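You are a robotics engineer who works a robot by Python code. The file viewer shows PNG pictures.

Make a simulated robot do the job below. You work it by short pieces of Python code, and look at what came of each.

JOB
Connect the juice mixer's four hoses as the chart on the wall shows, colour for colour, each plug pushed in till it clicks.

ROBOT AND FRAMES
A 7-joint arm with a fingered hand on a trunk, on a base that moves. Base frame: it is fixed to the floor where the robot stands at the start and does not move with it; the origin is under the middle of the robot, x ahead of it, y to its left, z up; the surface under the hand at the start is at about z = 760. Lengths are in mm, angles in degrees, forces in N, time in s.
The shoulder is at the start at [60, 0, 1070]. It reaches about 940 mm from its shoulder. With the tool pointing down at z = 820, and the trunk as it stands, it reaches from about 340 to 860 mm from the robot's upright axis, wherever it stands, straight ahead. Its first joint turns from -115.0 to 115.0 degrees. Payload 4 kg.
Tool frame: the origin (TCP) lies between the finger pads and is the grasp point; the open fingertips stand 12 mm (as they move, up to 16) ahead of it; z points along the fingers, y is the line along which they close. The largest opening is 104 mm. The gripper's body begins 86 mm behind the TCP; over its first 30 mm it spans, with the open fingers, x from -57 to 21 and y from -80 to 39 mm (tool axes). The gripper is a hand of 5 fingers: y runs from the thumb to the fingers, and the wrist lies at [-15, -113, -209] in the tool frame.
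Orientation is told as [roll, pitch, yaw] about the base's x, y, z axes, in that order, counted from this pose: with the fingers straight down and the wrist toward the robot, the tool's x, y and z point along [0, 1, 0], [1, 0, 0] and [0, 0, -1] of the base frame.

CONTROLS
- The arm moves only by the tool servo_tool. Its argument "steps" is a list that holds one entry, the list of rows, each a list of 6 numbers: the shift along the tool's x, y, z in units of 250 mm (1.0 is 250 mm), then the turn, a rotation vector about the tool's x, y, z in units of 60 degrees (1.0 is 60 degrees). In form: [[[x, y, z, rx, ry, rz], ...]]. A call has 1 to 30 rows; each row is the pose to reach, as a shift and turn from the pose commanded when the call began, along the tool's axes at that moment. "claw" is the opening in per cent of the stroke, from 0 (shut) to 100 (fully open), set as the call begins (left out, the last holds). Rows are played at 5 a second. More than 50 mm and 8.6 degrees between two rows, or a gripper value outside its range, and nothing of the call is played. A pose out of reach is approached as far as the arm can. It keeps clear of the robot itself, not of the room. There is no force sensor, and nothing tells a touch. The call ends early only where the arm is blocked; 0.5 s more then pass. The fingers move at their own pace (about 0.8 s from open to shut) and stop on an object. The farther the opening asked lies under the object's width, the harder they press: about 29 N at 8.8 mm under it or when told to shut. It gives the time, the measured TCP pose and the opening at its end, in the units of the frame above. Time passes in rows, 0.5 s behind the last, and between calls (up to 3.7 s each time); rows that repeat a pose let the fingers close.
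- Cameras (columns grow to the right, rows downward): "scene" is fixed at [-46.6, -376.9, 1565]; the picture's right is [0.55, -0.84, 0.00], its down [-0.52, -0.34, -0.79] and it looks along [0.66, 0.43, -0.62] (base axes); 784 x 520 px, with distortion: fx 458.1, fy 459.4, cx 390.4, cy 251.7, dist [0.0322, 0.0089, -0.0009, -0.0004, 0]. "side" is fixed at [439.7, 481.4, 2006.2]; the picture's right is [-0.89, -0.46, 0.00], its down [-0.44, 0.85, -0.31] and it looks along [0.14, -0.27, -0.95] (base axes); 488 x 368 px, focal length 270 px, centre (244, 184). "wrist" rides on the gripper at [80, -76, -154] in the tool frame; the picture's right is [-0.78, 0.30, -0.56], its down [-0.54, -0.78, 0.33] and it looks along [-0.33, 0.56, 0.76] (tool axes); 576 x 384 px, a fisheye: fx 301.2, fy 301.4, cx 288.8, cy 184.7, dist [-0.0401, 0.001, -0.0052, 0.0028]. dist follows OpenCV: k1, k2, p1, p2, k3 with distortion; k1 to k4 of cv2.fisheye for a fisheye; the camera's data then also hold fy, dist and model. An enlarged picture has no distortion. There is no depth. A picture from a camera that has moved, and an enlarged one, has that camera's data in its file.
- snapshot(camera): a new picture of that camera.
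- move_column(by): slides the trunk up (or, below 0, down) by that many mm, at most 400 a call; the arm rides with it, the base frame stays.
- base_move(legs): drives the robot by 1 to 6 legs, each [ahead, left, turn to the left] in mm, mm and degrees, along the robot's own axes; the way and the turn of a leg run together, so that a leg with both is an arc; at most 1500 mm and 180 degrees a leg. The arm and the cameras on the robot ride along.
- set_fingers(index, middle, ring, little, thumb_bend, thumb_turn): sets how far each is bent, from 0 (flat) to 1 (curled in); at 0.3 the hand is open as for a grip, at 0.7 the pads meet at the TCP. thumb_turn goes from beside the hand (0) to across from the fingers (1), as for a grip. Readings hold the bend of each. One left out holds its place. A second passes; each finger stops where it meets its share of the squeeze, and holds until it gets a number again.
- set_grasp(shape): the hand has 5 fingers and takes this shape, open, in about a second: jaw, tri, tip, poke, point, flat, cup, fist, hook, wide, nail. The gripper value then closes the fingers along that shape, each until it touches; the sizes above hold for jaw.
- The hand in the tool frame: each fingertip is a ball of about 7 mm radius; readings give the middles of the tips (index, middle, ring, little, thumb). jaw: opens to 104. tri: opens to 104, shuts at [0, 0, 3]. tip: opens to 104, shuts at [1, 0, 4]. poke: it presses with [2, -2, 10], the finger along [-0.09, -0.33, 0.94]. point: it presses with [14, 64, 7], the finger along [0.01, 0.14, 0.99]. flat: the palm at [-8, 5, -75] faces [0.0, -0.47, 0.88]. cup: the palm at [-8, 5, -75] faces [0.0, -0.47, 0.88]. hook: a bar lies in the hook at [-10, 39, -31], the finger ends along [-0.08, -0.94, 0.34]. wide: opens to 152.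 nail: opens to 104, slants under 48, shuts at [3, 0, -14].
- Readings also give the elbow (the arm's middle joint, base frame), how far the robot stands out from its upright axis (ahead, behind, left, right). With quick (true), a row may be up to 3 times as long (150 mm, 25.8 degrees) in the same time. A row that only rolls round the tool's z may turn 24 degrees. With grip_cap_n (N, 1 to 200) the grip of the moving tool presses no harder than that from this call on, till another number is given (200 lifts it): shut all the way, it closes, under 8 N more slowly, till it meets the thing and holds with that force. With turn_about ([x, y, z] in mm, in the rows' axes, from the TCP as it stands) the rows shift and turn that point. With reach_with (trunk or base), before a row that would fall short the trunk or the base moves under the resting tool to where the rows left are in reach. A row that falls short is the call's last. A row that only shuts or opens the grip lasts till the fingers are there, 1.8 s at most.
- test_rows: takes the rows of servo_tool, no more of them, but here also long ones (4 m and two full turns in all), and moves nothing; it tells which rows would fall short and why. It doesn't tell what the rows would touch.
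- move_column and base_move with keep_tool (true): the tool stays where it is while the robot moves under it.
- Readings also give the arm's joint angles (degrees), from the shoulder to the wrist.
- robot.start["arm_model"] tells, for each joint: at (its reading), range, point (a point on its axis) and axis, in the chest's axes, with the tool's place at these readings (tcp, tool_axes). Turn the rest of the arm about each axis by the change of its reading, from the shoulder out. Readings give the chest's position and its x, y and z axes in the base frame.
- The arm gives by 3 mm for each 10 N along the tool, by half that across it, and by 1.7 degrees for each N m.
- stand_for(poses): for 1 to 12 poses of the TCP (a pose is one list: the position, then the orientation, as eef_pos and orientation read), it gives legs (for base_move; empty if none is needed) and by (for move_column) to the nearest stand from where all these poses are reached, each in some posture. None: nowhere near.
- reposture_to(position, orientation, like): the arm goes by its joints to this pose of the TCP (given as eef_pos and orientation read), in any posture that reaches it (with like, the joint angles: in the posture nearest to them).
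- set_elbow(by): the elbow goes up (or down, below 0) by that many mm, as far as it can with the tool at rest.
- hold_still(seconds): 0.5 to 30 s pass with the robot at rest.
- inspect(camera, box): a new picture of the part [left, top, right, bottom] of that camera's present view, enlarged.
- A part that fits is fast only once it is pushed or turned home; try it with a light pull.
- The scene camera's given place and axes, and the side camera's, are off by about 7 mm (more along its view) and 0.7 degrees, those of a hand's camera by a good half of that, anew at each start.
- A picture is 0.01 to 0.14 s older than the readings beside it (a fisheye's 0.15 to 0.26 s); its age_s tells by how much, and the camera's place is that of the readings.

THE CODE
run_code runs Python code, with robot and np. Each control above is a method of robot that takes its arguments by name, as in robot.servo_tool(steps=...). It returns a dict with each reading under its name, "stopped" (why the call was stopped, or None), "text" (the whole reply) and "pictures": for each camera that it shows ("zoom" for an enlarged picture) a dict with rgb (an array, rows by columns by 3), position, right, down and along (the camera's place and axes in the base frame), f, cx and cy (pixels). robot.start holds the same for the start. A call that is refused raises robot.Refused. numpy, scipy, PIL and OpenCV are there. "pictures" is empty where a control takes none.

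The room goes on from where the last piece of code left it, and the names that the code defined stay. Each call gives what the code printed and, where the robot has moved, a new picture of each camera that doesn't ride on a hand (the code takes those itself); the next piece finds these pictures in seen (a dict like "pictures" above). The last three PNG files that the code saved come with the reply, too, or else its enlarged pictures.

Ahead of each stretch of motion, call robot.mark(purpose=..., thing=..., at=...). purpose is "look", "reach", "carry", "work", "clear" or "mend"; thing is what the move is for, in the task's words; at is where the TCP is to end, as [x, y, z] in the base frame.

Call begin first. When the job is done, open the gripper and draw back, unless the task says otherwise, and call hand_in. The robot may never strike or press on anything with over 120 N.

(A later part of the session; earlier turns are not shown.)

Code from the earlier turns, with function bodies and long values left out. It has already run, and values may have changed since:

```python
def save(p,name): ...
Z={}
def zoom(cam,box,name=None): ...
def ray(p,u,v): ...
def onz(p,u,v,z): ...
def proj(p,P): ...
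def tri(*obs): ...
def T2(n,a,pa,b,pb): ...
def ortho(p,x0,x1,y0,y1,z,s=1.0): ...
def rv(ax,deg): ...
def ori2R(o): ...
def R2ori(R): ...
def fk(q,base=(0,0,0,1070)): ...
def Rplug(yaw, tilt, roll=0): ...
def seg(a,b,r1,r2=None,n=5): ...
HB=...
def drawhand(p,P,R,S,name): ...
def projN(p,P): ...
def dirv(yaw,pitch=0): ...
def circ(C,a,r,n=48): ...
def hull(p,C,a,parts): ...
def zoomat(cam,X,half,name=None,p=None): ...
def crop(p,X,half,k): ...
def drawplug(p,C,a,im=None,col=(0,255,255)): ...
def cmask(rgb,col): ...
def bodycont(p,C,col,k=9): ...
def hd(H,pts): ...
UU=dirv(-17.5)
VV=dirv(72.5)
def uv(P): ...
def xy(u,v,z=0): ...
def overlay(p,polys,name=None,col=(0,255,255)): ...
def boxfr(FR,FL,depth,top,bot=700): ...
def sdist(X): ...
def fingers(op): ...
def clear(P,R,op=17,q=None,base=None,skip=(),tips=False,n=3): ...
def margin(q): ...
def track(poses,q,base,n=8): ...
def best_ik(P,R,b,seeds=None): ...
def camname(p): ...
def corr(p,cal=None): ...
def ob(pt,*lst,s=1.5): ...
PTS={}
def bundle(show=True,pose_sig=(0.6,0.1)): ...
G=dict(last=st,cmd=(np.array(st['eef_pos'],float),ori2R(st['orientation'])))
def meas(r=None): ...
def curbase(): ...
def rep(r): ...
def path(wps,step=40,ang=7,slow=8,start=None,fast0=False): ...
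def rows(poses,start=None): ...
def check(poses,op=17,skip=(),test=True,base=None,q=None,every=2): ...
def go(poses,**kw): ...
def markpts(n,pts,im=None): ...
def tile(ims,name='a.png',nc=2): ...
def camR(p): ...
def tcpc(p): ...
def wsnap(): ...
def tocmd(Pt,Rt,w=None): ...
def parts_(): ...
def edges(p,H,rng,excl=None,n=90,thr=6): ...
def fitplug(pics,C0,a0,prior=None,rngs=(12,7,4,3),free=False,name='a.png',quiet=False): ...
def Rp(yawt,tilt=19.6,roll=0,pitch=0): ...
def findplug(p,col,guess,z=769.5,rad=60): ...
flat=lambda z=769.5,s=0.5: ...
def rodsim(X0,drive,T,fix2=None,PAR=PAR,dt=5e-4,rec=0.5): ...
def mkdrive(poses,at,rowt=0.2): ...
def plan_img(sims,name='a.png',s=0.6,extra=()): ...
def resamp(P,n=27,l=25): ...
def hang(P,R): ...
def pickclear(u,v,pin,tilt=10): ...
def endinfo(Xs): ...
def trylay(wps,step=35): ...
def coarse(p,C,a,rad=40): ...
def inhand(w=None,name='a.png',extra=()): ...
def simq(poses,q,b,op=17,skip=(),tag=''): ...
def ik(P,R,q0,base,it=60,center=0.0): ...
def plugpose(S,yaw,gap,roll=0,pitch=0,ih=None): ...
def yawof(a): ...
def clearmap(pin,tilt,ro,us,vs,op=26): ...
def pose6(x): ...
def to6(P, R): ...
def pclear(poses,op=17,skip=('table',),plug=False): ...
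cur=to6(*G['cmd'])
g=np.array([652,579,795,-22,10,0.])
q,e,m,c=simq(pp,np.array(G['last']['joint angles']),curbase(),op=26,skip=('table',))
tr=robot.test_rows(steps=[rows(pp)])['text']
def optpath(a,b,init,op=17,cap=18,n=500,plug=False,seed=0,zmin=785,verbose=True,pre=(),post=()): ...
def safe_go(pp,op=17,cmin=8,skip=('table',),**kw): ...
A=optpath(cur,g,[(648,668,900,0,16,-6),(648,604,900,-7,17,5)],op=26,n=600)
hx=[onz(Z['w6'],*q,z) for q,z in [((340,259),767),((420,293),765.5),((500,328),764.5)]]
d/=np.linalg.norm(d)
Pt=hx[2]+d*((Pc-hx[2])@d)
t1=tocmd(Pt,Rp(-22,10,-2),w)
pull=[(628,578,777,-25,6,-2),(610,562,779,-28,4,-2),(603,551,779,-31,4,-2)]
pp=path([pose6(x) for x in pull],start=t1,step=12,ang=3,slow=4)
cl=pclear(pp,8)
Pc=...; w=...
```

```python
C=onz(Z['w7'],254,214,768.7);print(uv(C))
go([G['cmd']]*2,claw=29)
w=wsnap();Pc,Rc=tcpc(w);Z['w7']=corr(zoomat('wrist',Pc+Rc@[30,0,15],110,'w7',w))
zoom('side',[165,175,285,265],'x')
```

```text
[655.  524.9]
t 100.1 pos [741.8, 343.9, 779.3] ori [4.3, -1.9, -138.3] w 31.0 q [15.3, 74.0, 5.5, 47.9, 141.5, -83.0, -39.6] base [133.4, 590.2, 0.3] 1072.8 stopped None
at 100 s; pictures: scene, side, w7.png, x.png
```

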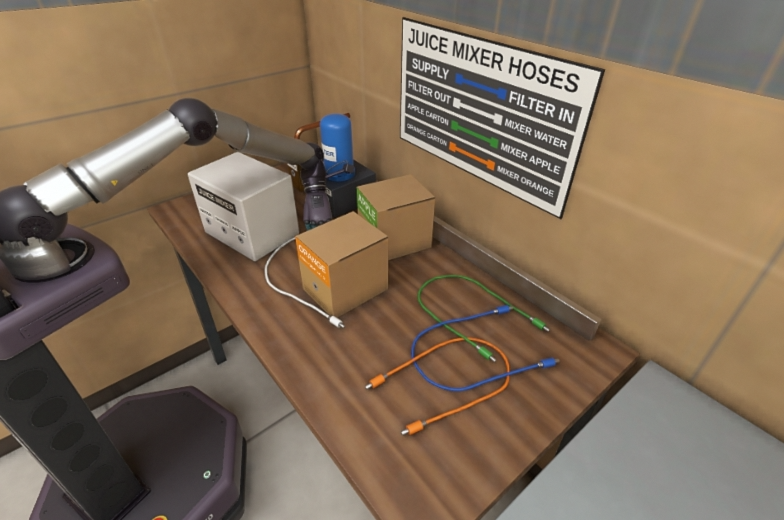

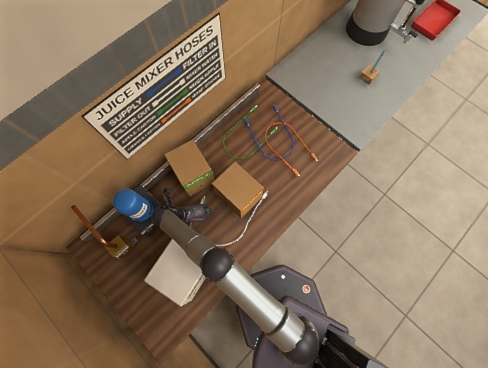

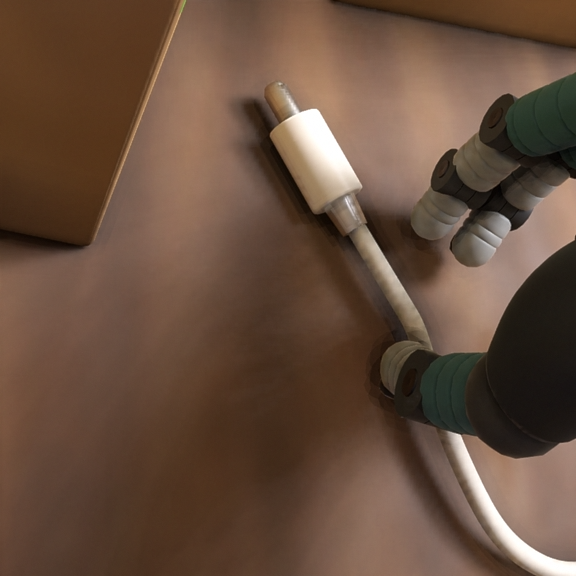

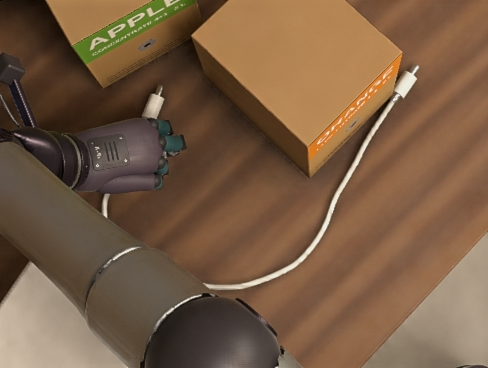

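```python
C=onz(Z['w7'],316,162,768.7);a=onz(Z['w7'],274,87,768.7)-onz(Z['w7'],354,229,768.7);a/=np.linalg.norm(a)
pw=corr(zoomat('wrist',C,48,'w8',w));C,a=fitplug([pw],coarse(pw,C,a,16),a,prior=flat(768.7,0.7),name='a.png');print(uv(C),yawof(a)+17.5)
for pin in (-70,-62,-55,-50,-45,-40,-35):
    print(pin,[(t,ro,clear(C-dirv(pin-17.5)*4+[0,0,3],Rp(pin,t,ro),30,skip=('table',),tips=True,n=1)[0]) for t in (8,14) for ro in (-4,2)])
print([uv(onz(Z['w7'],*q,z)).round() for q,z in [((362,235),768),((395,290),766),((425,335),765),((455,445),766),((490,520),768),((550,570),766)]], uv(Pc+Rc@[0,-22,3]),uv(Pc+Rc@[9,22,3]))
```

```text
C [757.3 291.7 768.1] yaw -81.7 pitch 0.1 rms 0.53 sd [0.3 0.2 0.4 0.5 0.8]
[634.5 505.9] -64.20709088362115
-70 [(8, -4, ('apple', -14)), (8, 2, ('apple', -5)), (14, -4, ('apple', -9)), (14, 2, ('apple', 0))]
-62 [(8, -4, ('apple', -14)), (8, 2, ('apple', -5)), (14, -4, ('apple', -9)), (14, 2, ('apple', 0))]
-55 [(8, -4, ('apple', -14)), (8, 2, ('apple', -5)), (14, -4, ('apple', -6)), (14, 2, ('apple', 0))]
-50 [(8, -4, ('apple', -12)), (8, 2, ('apple', -5)), (14, -4, ('apple', 0)), (14, 2, ('apple', 0))]
-45 [(8, -4, ('apple', -5)), (8, 2, ('apple', -5)), (14, -4, ('apple', 6)), (14, 2, ('apple', 2))]
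-40 [(8, -4, ('apple', 2)), (8, 2, ('apple', -4)), (14, -4, ('apple', 12)), (14, 2, ('apple', 5))]
-35 [(8, -4, ('apple', 10)), (8, 2, ('apple', 0)), (14, -4, ('apple', 18)), (14, 2, ('apple', 8))]
[array([622., 531.]), array([612., 548.]), array([604., 562.]), array([601., 594.]), array([595., 615.]), array([576., 632.])] [616.8 571.8] [602.  529.4]
at 100 s; pictures: w8.png, a.png
```

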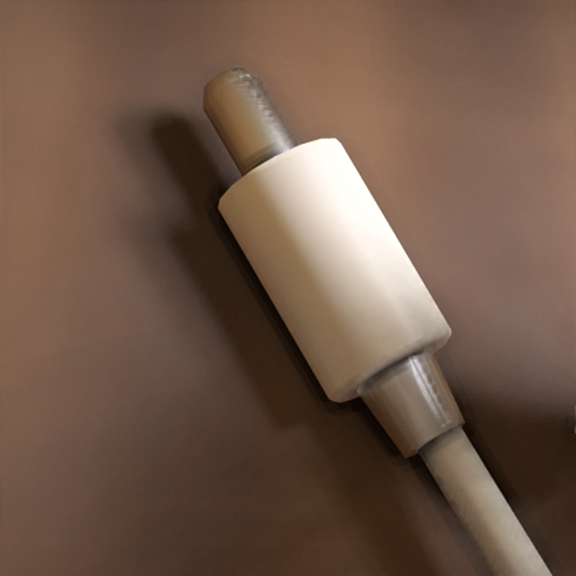

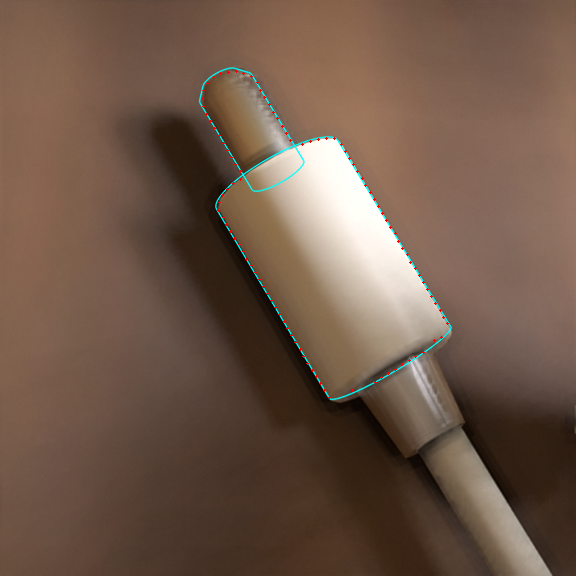

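```python
Cg=C.copy();Rg=Rp(-40,14,-4);ah=dirv(-57.5);Pg=Cg-ah*2.5+dirv(-147.5)*0.8;Pg[2]=769.4
Sout=PTS['out']*[1,1,0]+[0,0,820.3]
ihn=(np.array([2.3,0,2.]),rv([0,1,0],-12)@np.array([1.,0,0]))
pre=to6(*plugpose(Sout,-17.5,9,-18,0,ihn));print(pre)
g0=to6(Pg+[0,0,30],Rg)
AO=optpath(g0,pre,[(645,590,900,-15,17,0),(655,660,915,-5,17,-8)],op=17,n=700,plug=True,post=[pre+[-3,0,25,0,0,0]])
cur=G['cmd'];tg=tocmd(Pg,Rg,w)
pp=path([(cur[0]+[0,0,15]+ah*5,cur[1]),(tg[0]+[0,0,26]-ah*4,tg[1]),tg],step=14,ang=3.5,slow=3)
print(pclear(pp,34).round())
robot.mark(purpose='mend',thing='white hose plug',at=[float(v) for v in Pg])
if safe_go(pp,34,claw=33):
    w=wsnap();Pc,Rc=tcpc(w);print(Pc,R2ori(Rc),G['last']['fingertips'])
    pw=corr(zoomat('wrist',Pc+ah*8,55,'w8',w));C,a=fitplug([pw],coarse(pw,Cg,a,16),a,prior=flat(768.5,0.7),name=None);print(uv(C),yawof(a)+17.5,Rc.T@(C-Pc))
```

```text
[650.5 688.4 821.7   0.   12.  -18. ]
[[652. 608. 943. -29.  14.  -7.]
 [653. 656. 943. -10.  15. -17.]] 
 [25. 25. 24. 24. 23. 20. 18. 18. 21. 25. 29. 31. 29. 24. 21. 20. 19. 19.
 19. 19. 18. 18. 17. 17. 17. 13.  9.  9.  8.  6.]
[23. 26. 31. 35. 29. 25. 20. 13.  9.  7.]
 10 rows; end q [ 23.  83.  23.  35. 120. -91. -28.] err 0 margin 24 jump 4 ('mixer', 3, 9)
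NOT RUN every row is in reach
fingertips at the last pose, as now bent (base frame): [[741.0, 273.0, 769.0], [732.0, 287.0, 765.0], [743.0, 330.0, 816.0], [737.0, 341.0, 820.0], [774.0, 304.0, 765.0]]
at 100 s; pictures: scene, side
```

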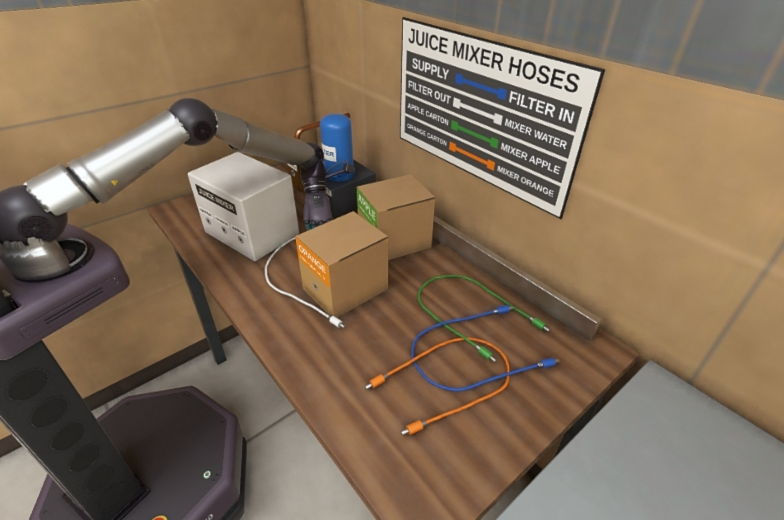

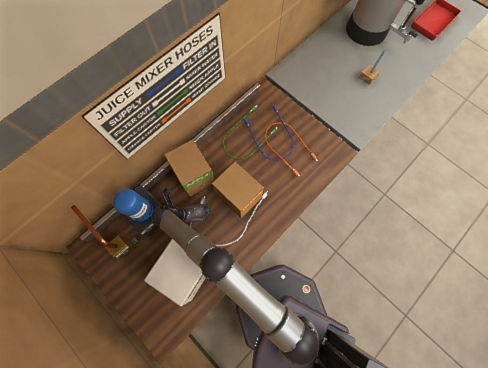

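```python
def simq(poses,q,b,op=17,skip=(),tag='',center=0.004):
    worst=('',999);em=0;mm=999;jump=0
    for i,(p,R) in enumerate(poses):
        bb=b[i] if isinstance(b,list) else b
        q1,e=ik(p,R,q,bb,it=16,center=center);jump=max(jump,abs(q1-q).max());q=q1;c=clear(p,R,op,q,bb,skip=skip,n=1)[0];em=max(em,e);mm=min(mm,margin(q).min())
        if c[1]<worst[1]:worst=(c[0],c[1],i)
    print(tag,len(poses),'rows; end q',q.round(),'err %.0f margin %.0f jump %.0f'%(em,mm,jump),worst)
    return q,em,mm,worst[1]
qn=np.array(G['last']['joint angles']);b=curbase();print(uv(b))
for bb in (b,(*(np.array(b[:2])+UU[:2]*80),b[2],b[3])):
    q,_=ik(*G['cmd'],qn,bb);q,*_=simq(pp,q,bb,34,skip=('table','apple'));print(clear(*pp[-1],34,q,bb,skip=('table',)))
    q,*_=simq(path([pose6(x) for x in AO]+[pose6(pre+[24,0,0,0,0,0])],start=pp[-1]),q,bb,skip=('table','apple','filter'))
pts=fk(qn,b)[2];A=np.array(seg(pts[3],pts[5],58,42,10));p=corr(zoom('scene',[150,70,390,260]));drawhand(p,np.zeros(3),np.eye(3),A,'a.png')
P,R=G['cmd'];p=corr(zoomat('side',P+R@[40,-60,-150],40));drawhand(p,P,R,np.vstack([HB,fingers(31)]),'b.png')
```

```text
[-50.3 603. ]
 10 rows; end q [ 18.  82.   6.  35. 136. -87. -31.] err 0 margin 23 jump 2 ('mixer', 2, 9)
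[('mixer', 2), ('apple', 7), ('orange', 30)]
 15 rows; end q [ -1.  79.   7.  38. 117. -85. -47.] err 0 margin 14 jump 6 ('mixer', 14, 0)
 10 rows; end q [ 18.  68.   4.  66. 136. -75. -20.] err 0 margin 24 jump 2 ('mixer', 23, 0)
[('apple', 7), ('mixer', 24), ('orange', 30)]
 15 rows; end q [ -1.  67.   9.  65. 116. -80. -32.] err 0 margin 24 jump 4 ('cyl', 14, 3)
at 100 s; pictures: a.png, b.png
```

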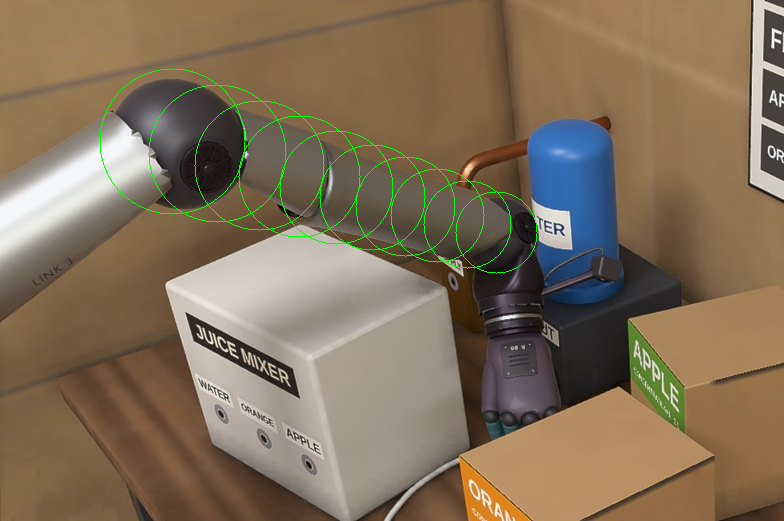

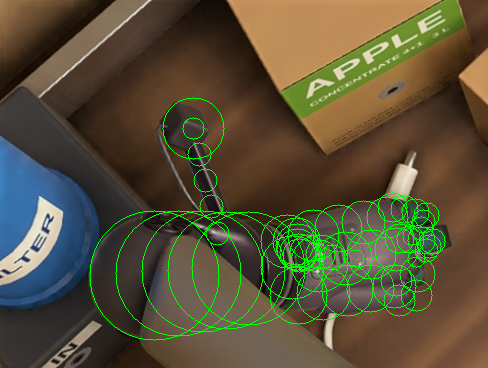

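```python
def basemove(duv,keep=True,turn=0):
    h=curbase()[2];d=rv([0,0,1],-h)@(UU*duv[0]+VV*duv[1])
    r=rep(robot.base_move(legs=[[float(d[0]),float(d[1]),float(turn)]],keep_tool=keep));G['cmd']=tcpc(wsnap());print('base uv',uv(curbase()));return r
go(path([(cur[0]+[0,0,22]+ah*8,cur[1])],step=14,slow=6),claw=33)
basemove((80,-10))
w=wsnap();pw=corr(zoomat('wrist',Cg,55,'w8',w));C,a=fitplug([pw],coarse(pw,Cg,a,16),a,prior=flat(768.5,0.7),name='a.png');print(uv(C),yawof(a)+17.5)
if np.linalg.norm(C-Cg)<5:
    Cg=C.copy();Pg=Cg-ah*2.5+dirv(-147.5)*0.8;Pg[2]=769.4;tg=tocmd(Pg,Rg,w)
    pp=path([(tg[0]+[0,0,26]-ah*3,tg[1]),tg],step=14,ang=3.5,slow=3)
    if safe_go(pp,34,cmin=5):
        w=wsnap();Pc,Rc=tcpc(w);print(Pc,R2ori(Rc),G['last']['fingertips'])
        pw=corr(zoomat('wrist',Pc+ah*8,55,'w8',w));C,a=fitplug([pw],coarse(pw,Cg,a,16),a,prior=flat(768.5,0.7),name=None);print(uv(C),yawof(a)+17.5,Rc.T@(C-Pc))
```

```text
t 101.5 pos [745.9, 337.9, 799.8] ori [4.3, -1.9, -138.3] w 34.0 q [15.9, 72.7, 5.8, 46.8, 141.3, -84.8, -41.3] base [133.4, 590.2, 0.3] 1072.8 stopped None
t 103.9 pos [748.5, 338.9, 800.8] ori [4.3, -1.9, -138.3] w 34.0 q [15.1, 60.2, 5.4, 72.6, 141.3, -74.8, -32.0] base [206.2, 558.5, 0.2] 1067.3 stopped None
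base uv [ 28.7 594.7]
C [752.7 291.2 768.5] yaw -79.2 pitch -0.2 rms 0.94 sd [0.4 0.3 0.7 1.  1.3]
[630.3 504.1] -61.67091265932412
 8 rows; end q [ 17.  67.   4.  66. 137. -75. -20.] err 0 margin 23 jump 3 ('apple', 8, 7)
t 106.0 pos [750.0, 294.1, 775.0] ori [14.0, -3.7, -147.2] w 34.5 q [15.1, 66.0, 1.4, 68.4, 139.3, -73.0, -20.6] base [206.2, 558.5, 0.2] 1067.5 stopped None
[750.4 294.3 772.8] [  14.    -3.6 -147.3] [[8.8, 24.7, 3.6], [-7.8, 24.2, 3.7], [-25.0, -6.8, -55.3], [-35.7, -7.7, -62.3], [0.1, -24.0, 2.5]]
C [750.4 290.7 768.5] yaw -77.3 pitch 0.0 rms 0.98 sd [0.4 0.3 0.7 1.2 1.7]
[628.3 502.9] -59.84220219323373 [1.8 1.7 5. ]
at 106 s; pictures: scene, side, a.png, w8.png
```

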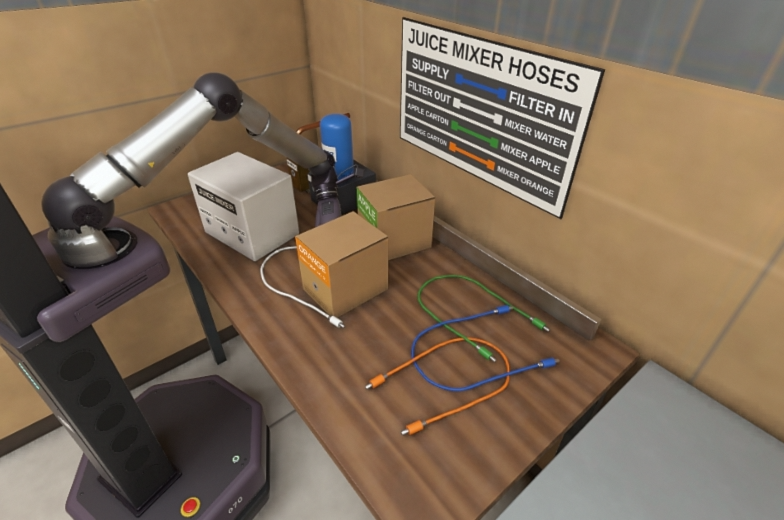

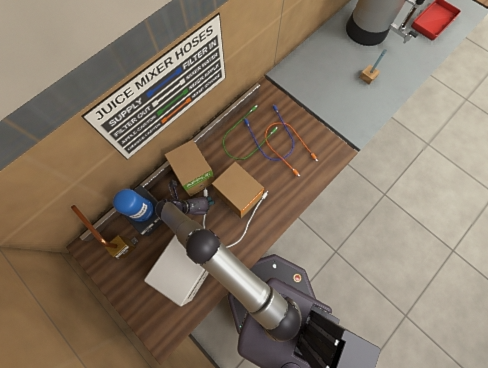

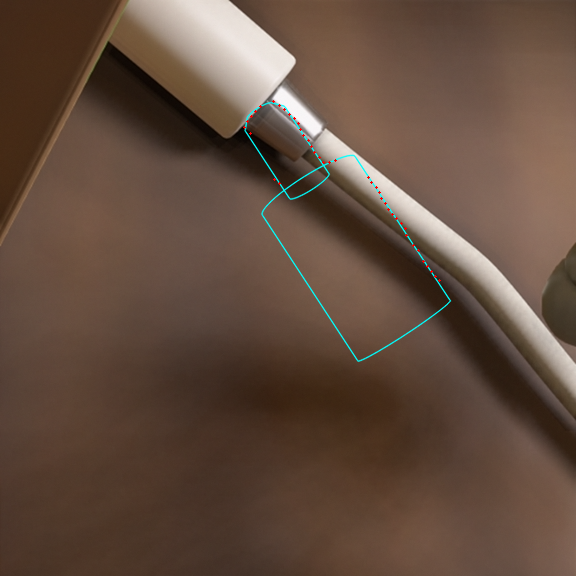

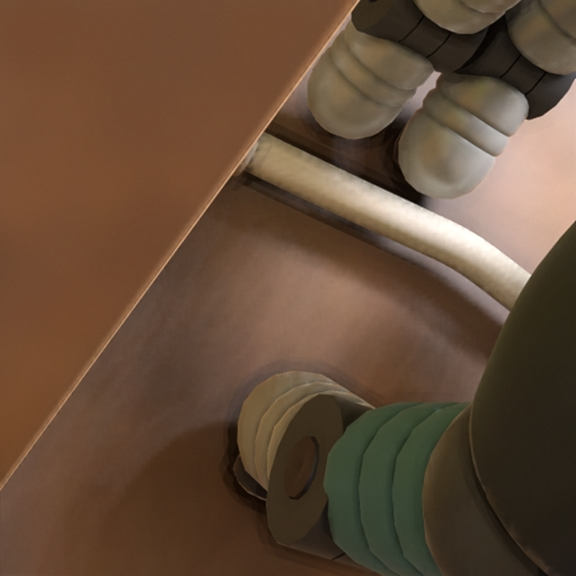

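```python
ps=corr(zoomat('side',xy(630,520,770),45,'x'));save(w,'w.png');zoom('side',[165,175,285,265],'y')
```

```text
at 106 s; pictures: x.png, w.png, y.png
```

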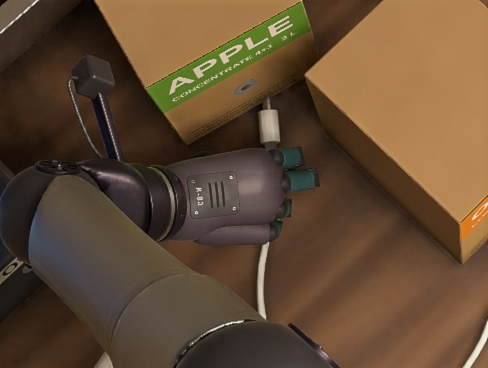

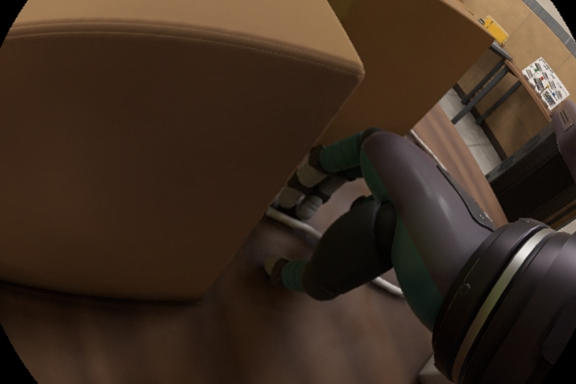

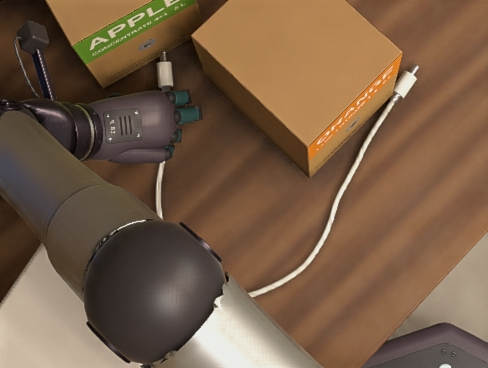

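```python
C=onz(ps,269,127,768.5);a=onz(ps,267,96,768.5)-onz(ps,271,146,768.5);a/=np.linalg.norm(a);print(uv(C),yawof(a)+17.5,(C-Pc)@ah,to6(Pc,Rc))
dist=float((C-Pc)@ah);e=np.array([662,520])-dist*np.array([np.cos(np.radians(25)),-np.sin(np.radians(25))])
t0_=(G['cmd'][0]+[0,0,3],G['cmd'][1]);off=G['cmd'][0]-np.array([*Pc[:2],769.4])
mv=[(xy(621,517,776)+off,Rp(-36,13,-3)),(xy(e[0]-4,e[1]+1,776)+off,Rp(-27,12,-3)),(xy(*e,773)+off,Rp(-24,12,-3))]
pp=path(mv,start=t0_,step=10,ang=3,slow=3);print(e,pclear(pp,8).round())
go([t0_]);go([t0_]*2,claw=1,grip_cap_n=7)
if safe_go(pp,8):
    w=wsnap();Pc,Rc=tcpc(w);Z['w7']=corr(zoomat('wrist',Pc+Rc@[20,0,15],110,'w7',w));zoomat('side',xy(630,540,770),45,'x');print(to6(Pc,Rc))
```

```text
[654.1 469.4] -38.31417863791599 44.3016332285343 [627.2 506.3 772.8 -39.8  14.   -3.6]
[621.8 538.7] [12. 18. 26. 22. 16. 13. 13. 13.]
t 106.7 pos [750.3, 293.2, 773.8] ori [13.9, -3.7, -147.2] w 33.7 q [15.2, 65.9, 1.5, 68.4, 139.3, -73.2, -20.7] base [206.2, 558.5, 0.2] 1067.2 stopped None
t 108.4 pos [747.4, 291.5, 775.8] ori [14.0, -4.3, -147.3] w 0.0 q [15.1, 65.9, 1.3, 68.3, 139.1, -73.7, -20.8] base [206.1, 558.4, 0.2] 1067.9 stopped None
 8 rows; end q [ 14.  62.   5.  77. 130. -66. -24.] err 0 margin 25 jump 2 ('mixer', 7, 7)
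NOT RUN every row is in reach
fingertips at the last pose, as now bent (base frame): [[759.0, 317.0, 771.0], [744.0, 325.0, 765.0], [733.0, 357.0, 823.0], [724.0, 365.0, 826.0], [761.0, 332.0, 767.0]]
at 109 s; pictures: scene, side
```

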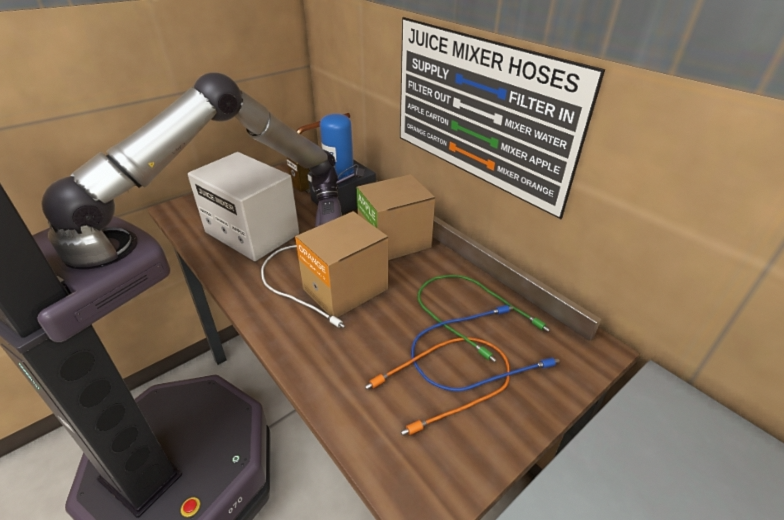

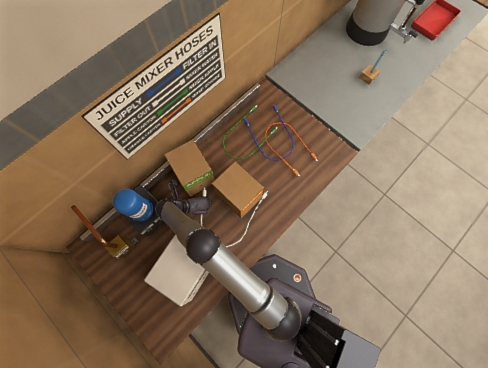

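```python
mv=[(xy(621,516,776)+off,Rp(-36,11,-3)),(xy(e[0]-4,e[1]+1,776)+off,Rp(-28,8,-2)),(xy(*e,773)+off,Rp(-25,8,-2))]
pp=path(mv,step=10,ang=3,slow=3);print(pclear(pp,8).round())
if safe_go(pp,8):
    w=wsnap();Pc,Rc=tcpc(w);Z['w7']=corr(zoomat('wrist',Pc+Rc@[20,0,15],110,'w7',w));zoomat('side',xy(630,540,770),45,'x');print(to6(Pc,Rc))
```

```text
[11. 14. 20. 29. 27. 25. 25. 25.]
 8 rows; end q [ 17.  63.   7.  74. 133. -69. -29.] err 0 margin 25 jump 1 ('apple', 11, 0)
t 111.2 pos [752.6, 325.5, 775.2] ori [7.9, -2.1, -132.7] w 0.0 q [14.0, 61.9, 3.4, 75.4, 136.0, -67.0, -29.9] base [206.2, 558.5, 0.2] 1069.0 stopped None
[620.7 536.7 775.  -25.1   8.   -2.1]
at 112 s; pictures: scene, side, w7.png, x.png
```

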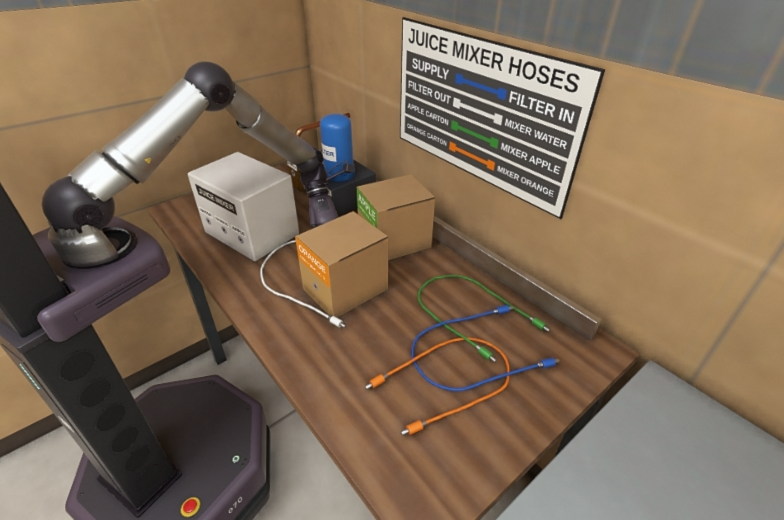

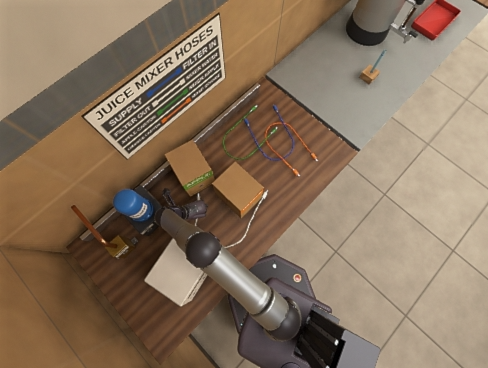

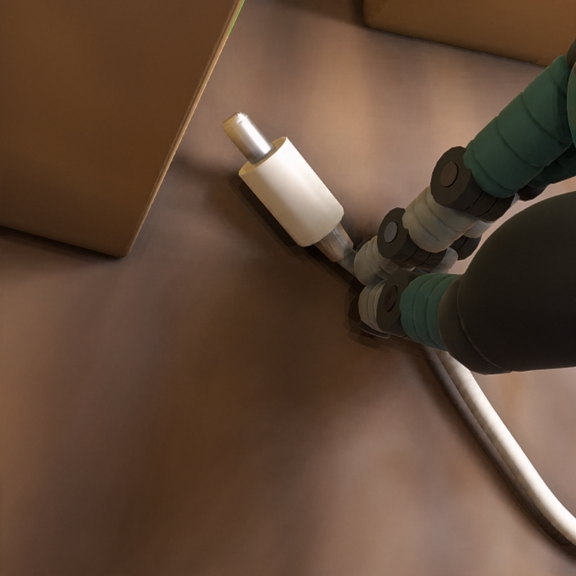

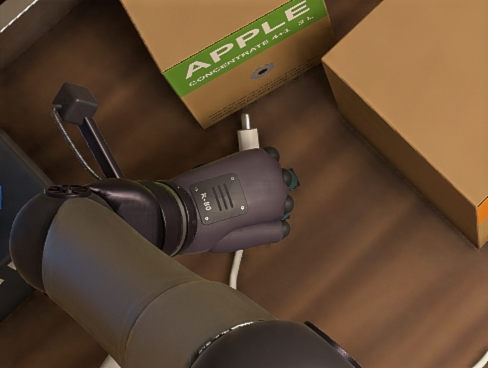

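```python
def wplug(w,guess,yawt,col='W',half=55,name='a.png',z=768.5):
    pw=corr(zoomat('wrist',guess,half,None,w));C=findplug(pw,col,guess,z,rad=28)
    best=None
    C,a=fitplug([pw],coarse(pw,C,dirv(yawt-17.5),30),dirv(yawt-17.5),prior=flat(z,0.7),name=name,quiet=True);Pc,Rc=tcpc(w)
    print('plug',uv(C),round(C[2],1),'pin %.1f'%(yawof(a)+17.5),'tool',Rc.T@(C-Pc));return C,a
C=onz(Z['w7'],291,192,768.5);a=onz(Z['w7'],232,118,768.5)-onz(Z['w7'],343,254,768.5);print(uv(C),yawof(a)+17.5)
P0,R0_=G['cmd'];go(path([(P0+xy(5,12),R0_)],step=8,slow=3));go([G['cmd']]*2,claw=20)
w=wsnap();Pc,Rc=tcpc(w);Z['w7']=corr(zoomat('wrist',Pc+Rc@[20,0,15],110,'w7',w));print(to6(Pc,Rc),G['last']['fingertips'])
```

```text
[651.5 510.2] -51.07838462178135
t 112.8 pos [761.5, 334.0, 775.5] ori [8.1, -2.3, -132.6] w 0.0 q [13.2, 62.6, 3.8, 73.9, 136.2, -68.3, -29.7] base [206.2, 558.4, 0.2] 1069.0 stopped None
t 114.5 pos [760.2, 335.8, 775.2] ori [8.1, -2.3, -132.6] w 21.0 q [13.1, 62.7, 3.9, 73.9, 136.3, -68.3, -29.5] base [206.2, 558.4, 0.2] 1069.0 stopped None
[624.2 550.4 774.7 -25.2   8.   -2.2] [[9.3, 19.4, 5.1], [-7.2, 17.5, 3.5], [-24.6, -7.2, -56.0], [-35.4, -8.4, -61.6], [-0.1, -17.7, 3.8]]
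at 115 s; pictures: scene, side, w7.png
```

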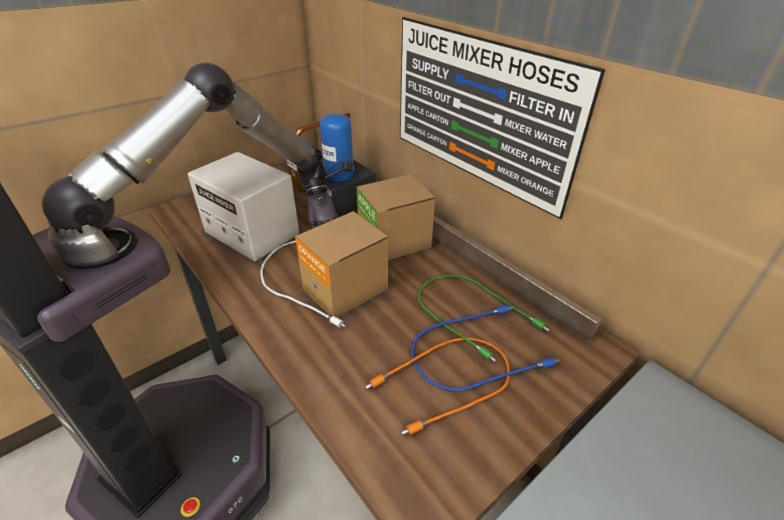

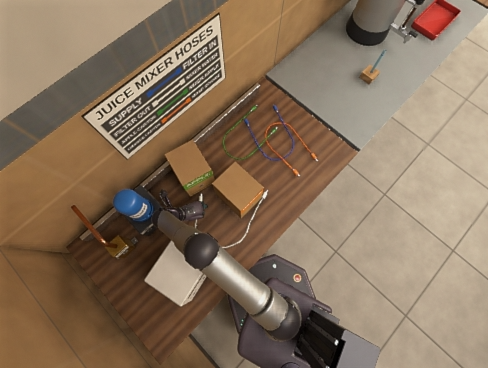

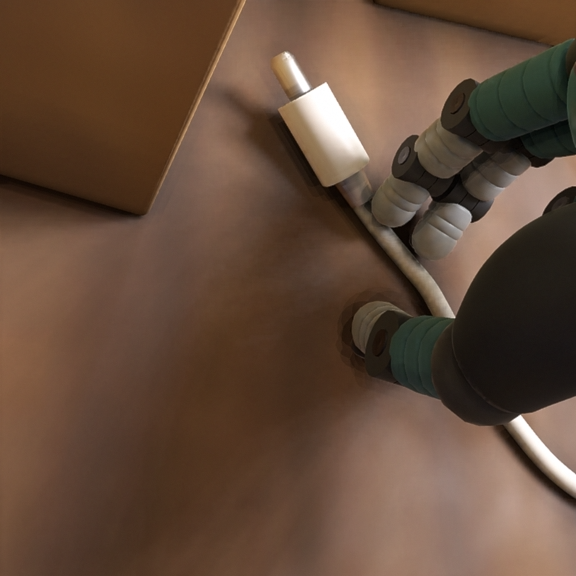

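```python
C=onz(Z['w7'],324,135,768.5);a=onz(Z['w7'],281,56,768.5)-onz(Z['w7'],359,203,768.5);print(uv(C),yawof(a)+17.5)
off=G['cmd'][0]-Pc;off[2]=0
pp=path([(xy(622,546,790)+off,Rp(-27,9,-2)),(xy(636,522,797)+off,Rp(-30,12,-3))],step=10,ang=3,slow=4)
if safe_go(pp,34):
    w=wsnap();Pc,Rc=tcpc(w);Z['w7']=corr(zoomat('wrist',Pc+Rc@[10,0,25],100,'w7',w));zoomat('side',xy(630,540,770),45,'x');print(to6(Pc,Rc))
```

```text
[643.2 502.9] -64.76929655122485
 7 rows; end q [ 16.  63.   5.  70. 134. -72. -27.] err 0 margin 28 jump 1 ('mixer', 25, 0)
t 116.7 pos [765.1, 305.1, 797.6] ori [12.1, -2.8, -137.5] w 21.2 q [14.4, 61.7, 2.6, 71.9, 136.2, -70.1, -27.2] base [206.2, 558.4, 0.2] 1069.0 stopped None
[639.5 520.1 797.1 -30.   12.2  -2.9]
at 117 s; pictures: scene, side, w7.png, x.png
```

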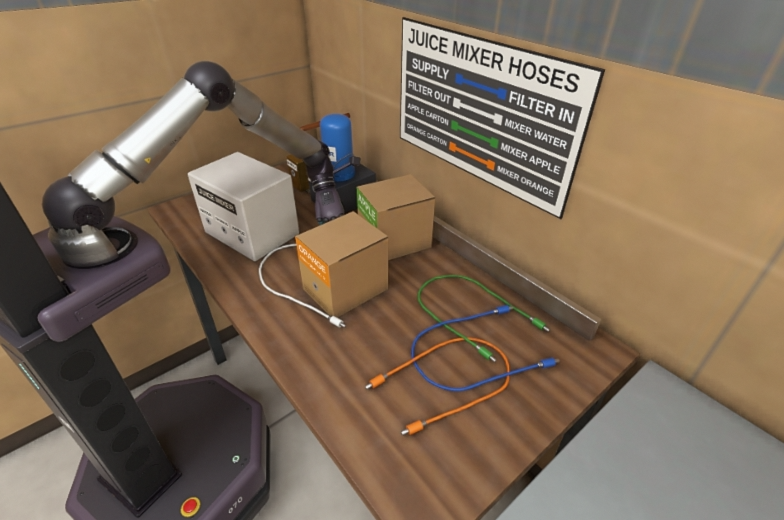

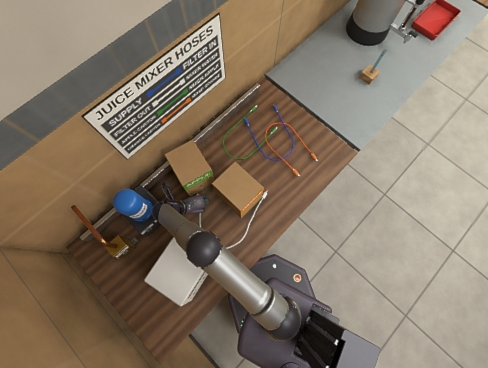

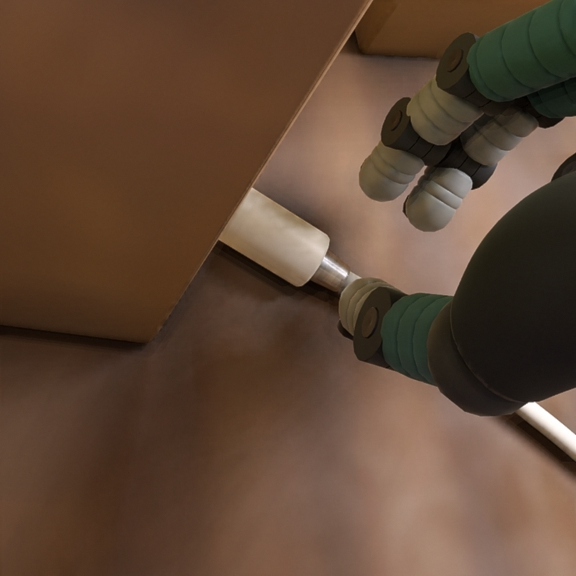

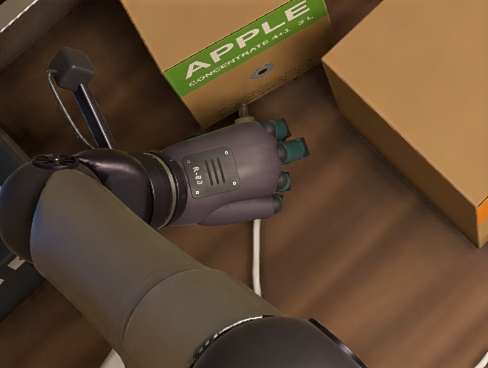

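```python
_edges=edges
def edges(p,H,rng,excl=None,n=90,thr=6):
    e=_edges(p,H,rng,excl,n,thr)
    if 'keep' in p and len(e): e=e[p['keep'](e)]
    return e
Rr=onz(Z['w7'],312,257,768.5);Rf=onz(Z['w7'],255,221,768.5);a=(Rf-Rr)/np.linalg.norm(Rf-Rr);C=Rr+a*13.5;print(uv(C),yawof(a)+17.5)
pw=corr(zoomat('wrist',C-a*5,48,None,w));e0=projN(pw,[onz(Z['w7'],254,187,768.5),onz(Z['w7'],218,240,768.5)])
nn=np.array([e0[1,1]-e0[0,1],-(e0[1,0]-e0[0,0])]);nn/=np.linalg.norm(nn);nn*=np.sign(nn[0]);pw['keep']=lambda e:(e-e0[0])@nn>8
C,a=fitplug([pw],C,a,prior=flat(768.4,0.4),rngs=(16,8,4,3));print(uv(C),yawof(a)+17.5)
for pin in (-38,-34,-30,-26,-22):
    print(pin,[(t,ro,clear(C-dirv(pin-17.5)*2.5+[0,0,3],Rp(pin,t,ro),28,skip=('table',),tips=True,n=2)) for t in (14,) for ro in (-4,0)])
```

```text
[662.6 503. ] -37.424894349515526
C [783.  282.6 768.5] yaw -53.9 pitch 0.7 rms 0.49 sd [0.2 0.2 0.4 0.9 1.6]
[661.8 505. ] -36.38363890652794
-38 [(14, -4, [('apple', 8), ('cyl', 21)]), (14, 0, [('apple', 9), ('orange', 32)])]
-34 [(14, -4, [('apple', 11), ('cyl', 28)]), (14, 0, [('apple', 11), ('orange', 31)])]
-30 [(14, -4, [('apple', 13), ('orange', 34)]), (14, 0, [('apple', 14), ('orange', 31)])]
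-26 [(14, -4, [('apple', 16), ('orange', 34)]), (14, 0, [('apple', 16), ('orange', 31)])]
-22 [(14, -4, [('apple', 18), ('orange', 34)]), (14, 0, [('apple', 18), ('orange', 31)])]
at 117 s; pictures: a.png
```

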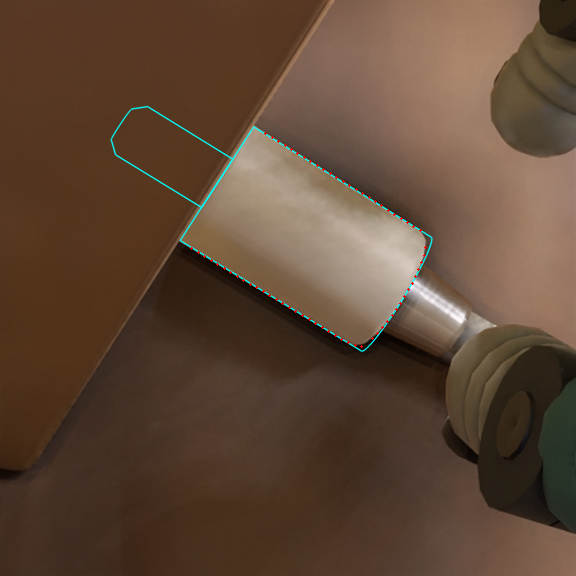

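```python
Cg=C.copy();Rg=Rp(-33,13,-4);ah=dirv(-50.5);Pg=Cg-ah*2.7;Pg[2]=769.4
g0=to6(Pg+[0,0,28]-ah*8,Rg)
def optpath(a,b,init,op=17,cap=18,n=500,plug=False,seed=0,zmin=785,zmax=2000,verbose=True,pre=(),post=()):
    rg=np.random.default_rng(seed);Wp=np.array(init,float);sc=np.array([1,1,1,4,4,4.]);s0=pose6(a)
    def cost(Wp):
        A=np.vstack([a,*pre,Wp,*post,b]);d=pclear(path([pose6(x) for x in A[1:]],step=14,ang=3.5,slow=14,start=s0),op,plug=plug);D=np.diff(A,axis=0)*sc
        dm=d[2:-4] if len(d)>8 else d
        return (np.maximum(0,cap-d)**2).mean()*3+max(0,cap-dm.min())**2*0.3+np.linalg.norm(D,axis=1).sum()*0.1+np.linalg.norm(np.diff(D,axis=0),axis=1).sum()*0.03+(np.maximum(0,zmin-Wp[:,2])**2).sum()+(np.maximum(0,Wp[:,2]-zmax)**2).sum(),d
    c,d=cost(Wp)
    for i in range(n):
        Wn=Wp.copy();Wn[rg.integers(len(Wp))]+=rg.normal(size=6)*8/sc*(rg.random(6)<0.5)*(1.5-1.2*i/n);cn,dn=cost(Wn)
        if cn<c:Wp,c,d=Wn,cn,dn
    if verbose:print(Wp.round(),'\n',d.round())
    return [*pre,*Wp,*post,b]
AO=optpath(g0,pre,[(640,570,875,-15,14,0),(645,640,885,-3,14,-10)],op=17,n=900,plug=True,zmax=885,cap=16)
q,*_=simq(path([pose6(x) for x in AO],start=pose6(g0),step=20,ang=5),np.array(G['last']['joint angles']),curbase(),skip=('table',))
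tg=tocmd(Pg,Rg,w)
pp=[G['cmd']]+path([(tg[0]+[0,0,22]-ah*2,tg[1]),tg],step=12,ang=3.5,slow=3)
if safe_go(pp,30,cmin=6,claw=29):
    w=wsnap();Pc,Rc=tcpc(w);print(to6(Pc,Rc),G['last']['fingertips'],Rc.T@(Cg-Pc))
    pw=corr(zoomat('wrist',Pc,55,None,w));save(drawplug(pw,Cg,a),'a.png')
```

```text
[[627. 575. 852. -17.  17.  21.]
 [642. 606. 885.  15.   7.   0.]] 
 [ 8. 13. 19. 24. 23. 20. 19. 20. 23. 25. 24. 23. 23. 23. 24. 24. 25. 26.
 26. 22. 17. 13. 10.  9.  9. 10.  8.  7.  6.  6.]
 22 rows; end q [ -3.  64.  10.  71. 116. -80. -29.] err 0 margin 27 jump 6 ('cyl', 9, 16)
 7 rows; end q [ 16.  70.   4.  61. 134. -75. -27.] err 0 margin 28 jump 3 ('apple', 12, 4)
t 118.8 pos [780.5, 287.3, 774.0] ori [13.1, -3.9, -140.5] w 31.0 q [15.1, 68.4, 2.2, 63.1, 136.4, -73.0, -26.8] base [206.2, 558.5, 0.2] 1069.2 stopped None
[658.1 509.3 772.7 -32.9  13.2  -3.9] [[8.9, 21.3, 3.7], [-7.6, 21.8, 3.7], [-24.9, -6.9, -55.8], [-35.4, -8.4, -61.6], [-0.2, -22.0, 3.0]] [4.4 1.4 5.5]
at 119 s; pictures: scene, side, a.png
```

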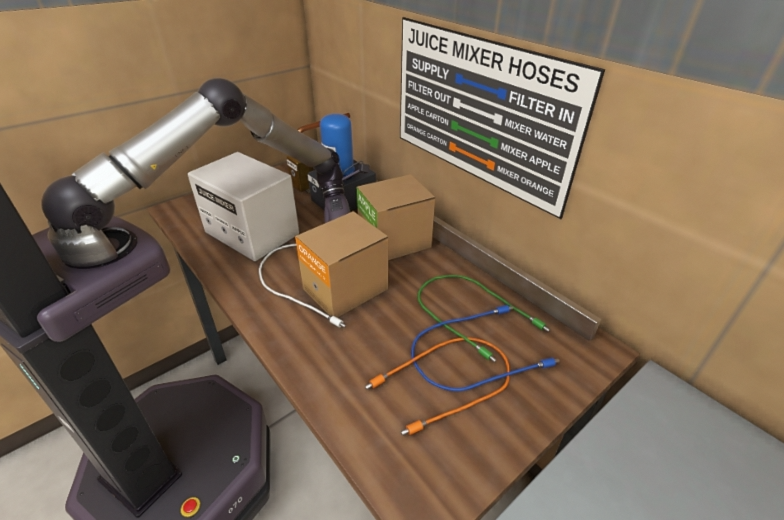

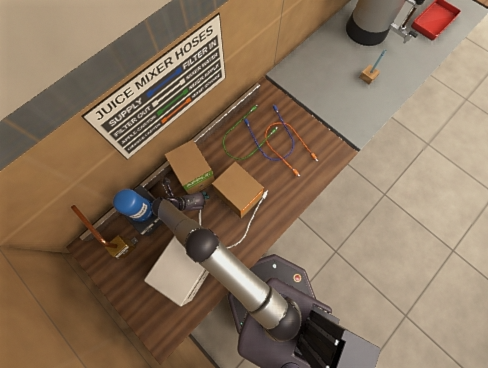

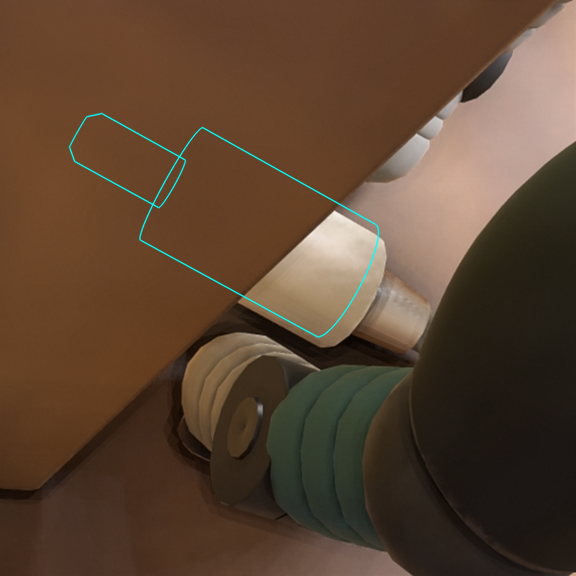

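```python
for sd_ in (1,2):
    AO=optpath(g0,pre,[(650,590,905,-20,15,-3),(652,655,915,-6,16,-14)],op=17,n=700,plug=False,zmax=918,cap=16,seed=sd_,post=[pre+[0,0,35,0,0,0]])
    q,*_=simq(path([pose6(x) for x in AO],start=pose6(g0),step=20,ang=5),np.array(G['last']['joint angles']),curbase(),skip=('table',));G['AO%d'%sd_]=AO
```

```text
[[639. 613. 907.  -6.  15.  -4.]
 [647. 660. 917.   1.  11. -11.]] 
 [23. 27. 32. 36. 36. 29. 23. 20. 19. 16. 17. 19. 16. 16. 16. 16. 17. 19.
 21. 22. 22. 22. 22.]
 17 rows; end q [ -4.  64.   7.  71. 118. -79. -30.] err 0 margin 28 jump 5 ('cyl', 16, 6)
[[634. 580. 889.  -9.  15.  -3.]
 [650. 642. 907.   3.  15.  -8.]] 
 [23. 27. 32. 36. 34. 29. 22. 18. 16. 16. 16. 16. 15. 19. 16. 15. 16. 18.
 21. 22. 22. 22.]
 17 rows; end q [ -4.  64.   7.  71. 118. -79. -30.] err 0 margin 28 jump 5 ('mixer', 15, 11)
at 119 s; pictures: none, as the robot has not moved
```

```python
AO=G['AO2'];P0,R0_=G['cmd']
go([(P0+ah*1.4,R0_)]);r=go([G['cmd']]*2,claw=6,grip_cap_n=10);print(r['fingertips'])
robot.mark(purpose='carry',thing='white hose to FILTER OUT',at=[float(v) for v in pose6(pre)[0]])
G['ih']=(np.array([2.2,0,3.]),rv([0,1,0],-11)@np.array([1.,0,0]))
go(path([pose6(g0),pose6(AO[0])],step=26,ang=6,slow=12))
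c,at=inhand(name='a.png')
if G['last']['gripper_width']>8:
    tg=plugpose(Sout,-17.5,6,-18,0)
    go(path([pose6(AO[1]),(tg[0]+[0,0,35]-UU*3,tg[1]),tg],step=26,ang=6,slow=4))
    w=wsnap();Z['so']=corr(zoomat('scene',Sout-UU*5,30,None));Pc,Rc=tcpc(w);Z['ih']=corr(zoomat('wrist',Pc+Rc@[14,0,5],48,None,w))
    Cc=Pc+Rc@c;ac=Rc@at;print(uv(Cc+ac*27.75),(Cc+ac*27.75)[2],uv(Sout))
    im=drawplug(Z['so'],Cc,ac);im=overlay(dict(Z['so'],rgb=im),[circ(Sout,UU,10.5)],col=(255,0,255));save(im,'b.png');save(drawplug(Z['ih'],Cc,ac),'c.png')
```

```text
t 119.6 pos [781.6, 286.5, 774.1] ori [13.0, -3.8, -140.4] w 30.6 q [15.2, 68.5, 2.3, 62.7, 136.4, -73.0, -27.1] base [206.2, 558.5, 0.2] 1069.5 stopped None
t 121.0 pos [781.9, 286.2, 773.6] ori [13.1, -3.9, -140.3] w 13.4 q [15.2, 68.7, 2.3, 62.5, 136.4, -73.2, -27.1] base [206.2, 558.4, 0.2] 1069.5 stopped None
[[8.3, 12.7, 3.8], [-8.1, 12.3, 2.9], [-25.1, -6.6, -63.5], [-35.9, -6.7, -67.9], [-0.4, -15.0, 2.6]]
t 123.1 pos [776.5, 362.4, 887.9] ori [14.7, -3.3, -117.0] w 12.2 q [8.6, 45.2, 3.8, 87.1, 127.8, -63.7, -33.1] base [206.2, 558.5, 0.2] 1069.4 stopped None
C [778.8 359.4 886.7] yaw -27.8 pitch 4.3 rms 0.93 sd [0.3 0.3 0.7 1.  1.9]
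in hand c [2.4 1.7 1.4] tilt 10.4 yaw 1.0 tip [29.7  2.2  6.4] tips [[7.7, 13.9, 4.3], [-8.9, 12.1, 4.0], [-0.4, -15.0, 2.6]]
t 125.8 pos [828.0, 462.0, 821.3] ori [10.1, -18.2, -106.5] w 12.2 q [-6.5, 63.7, 3.4, 70.5, 121.9, -77.9, -32.7] base [206.2, 558.4, 0.2] 1069.5 stopped None
[680.4 688.1] 820.5502542718632 [689.9 687.9]
at 126 s; pictures: scene, side, a.png, b.png, c.png
```

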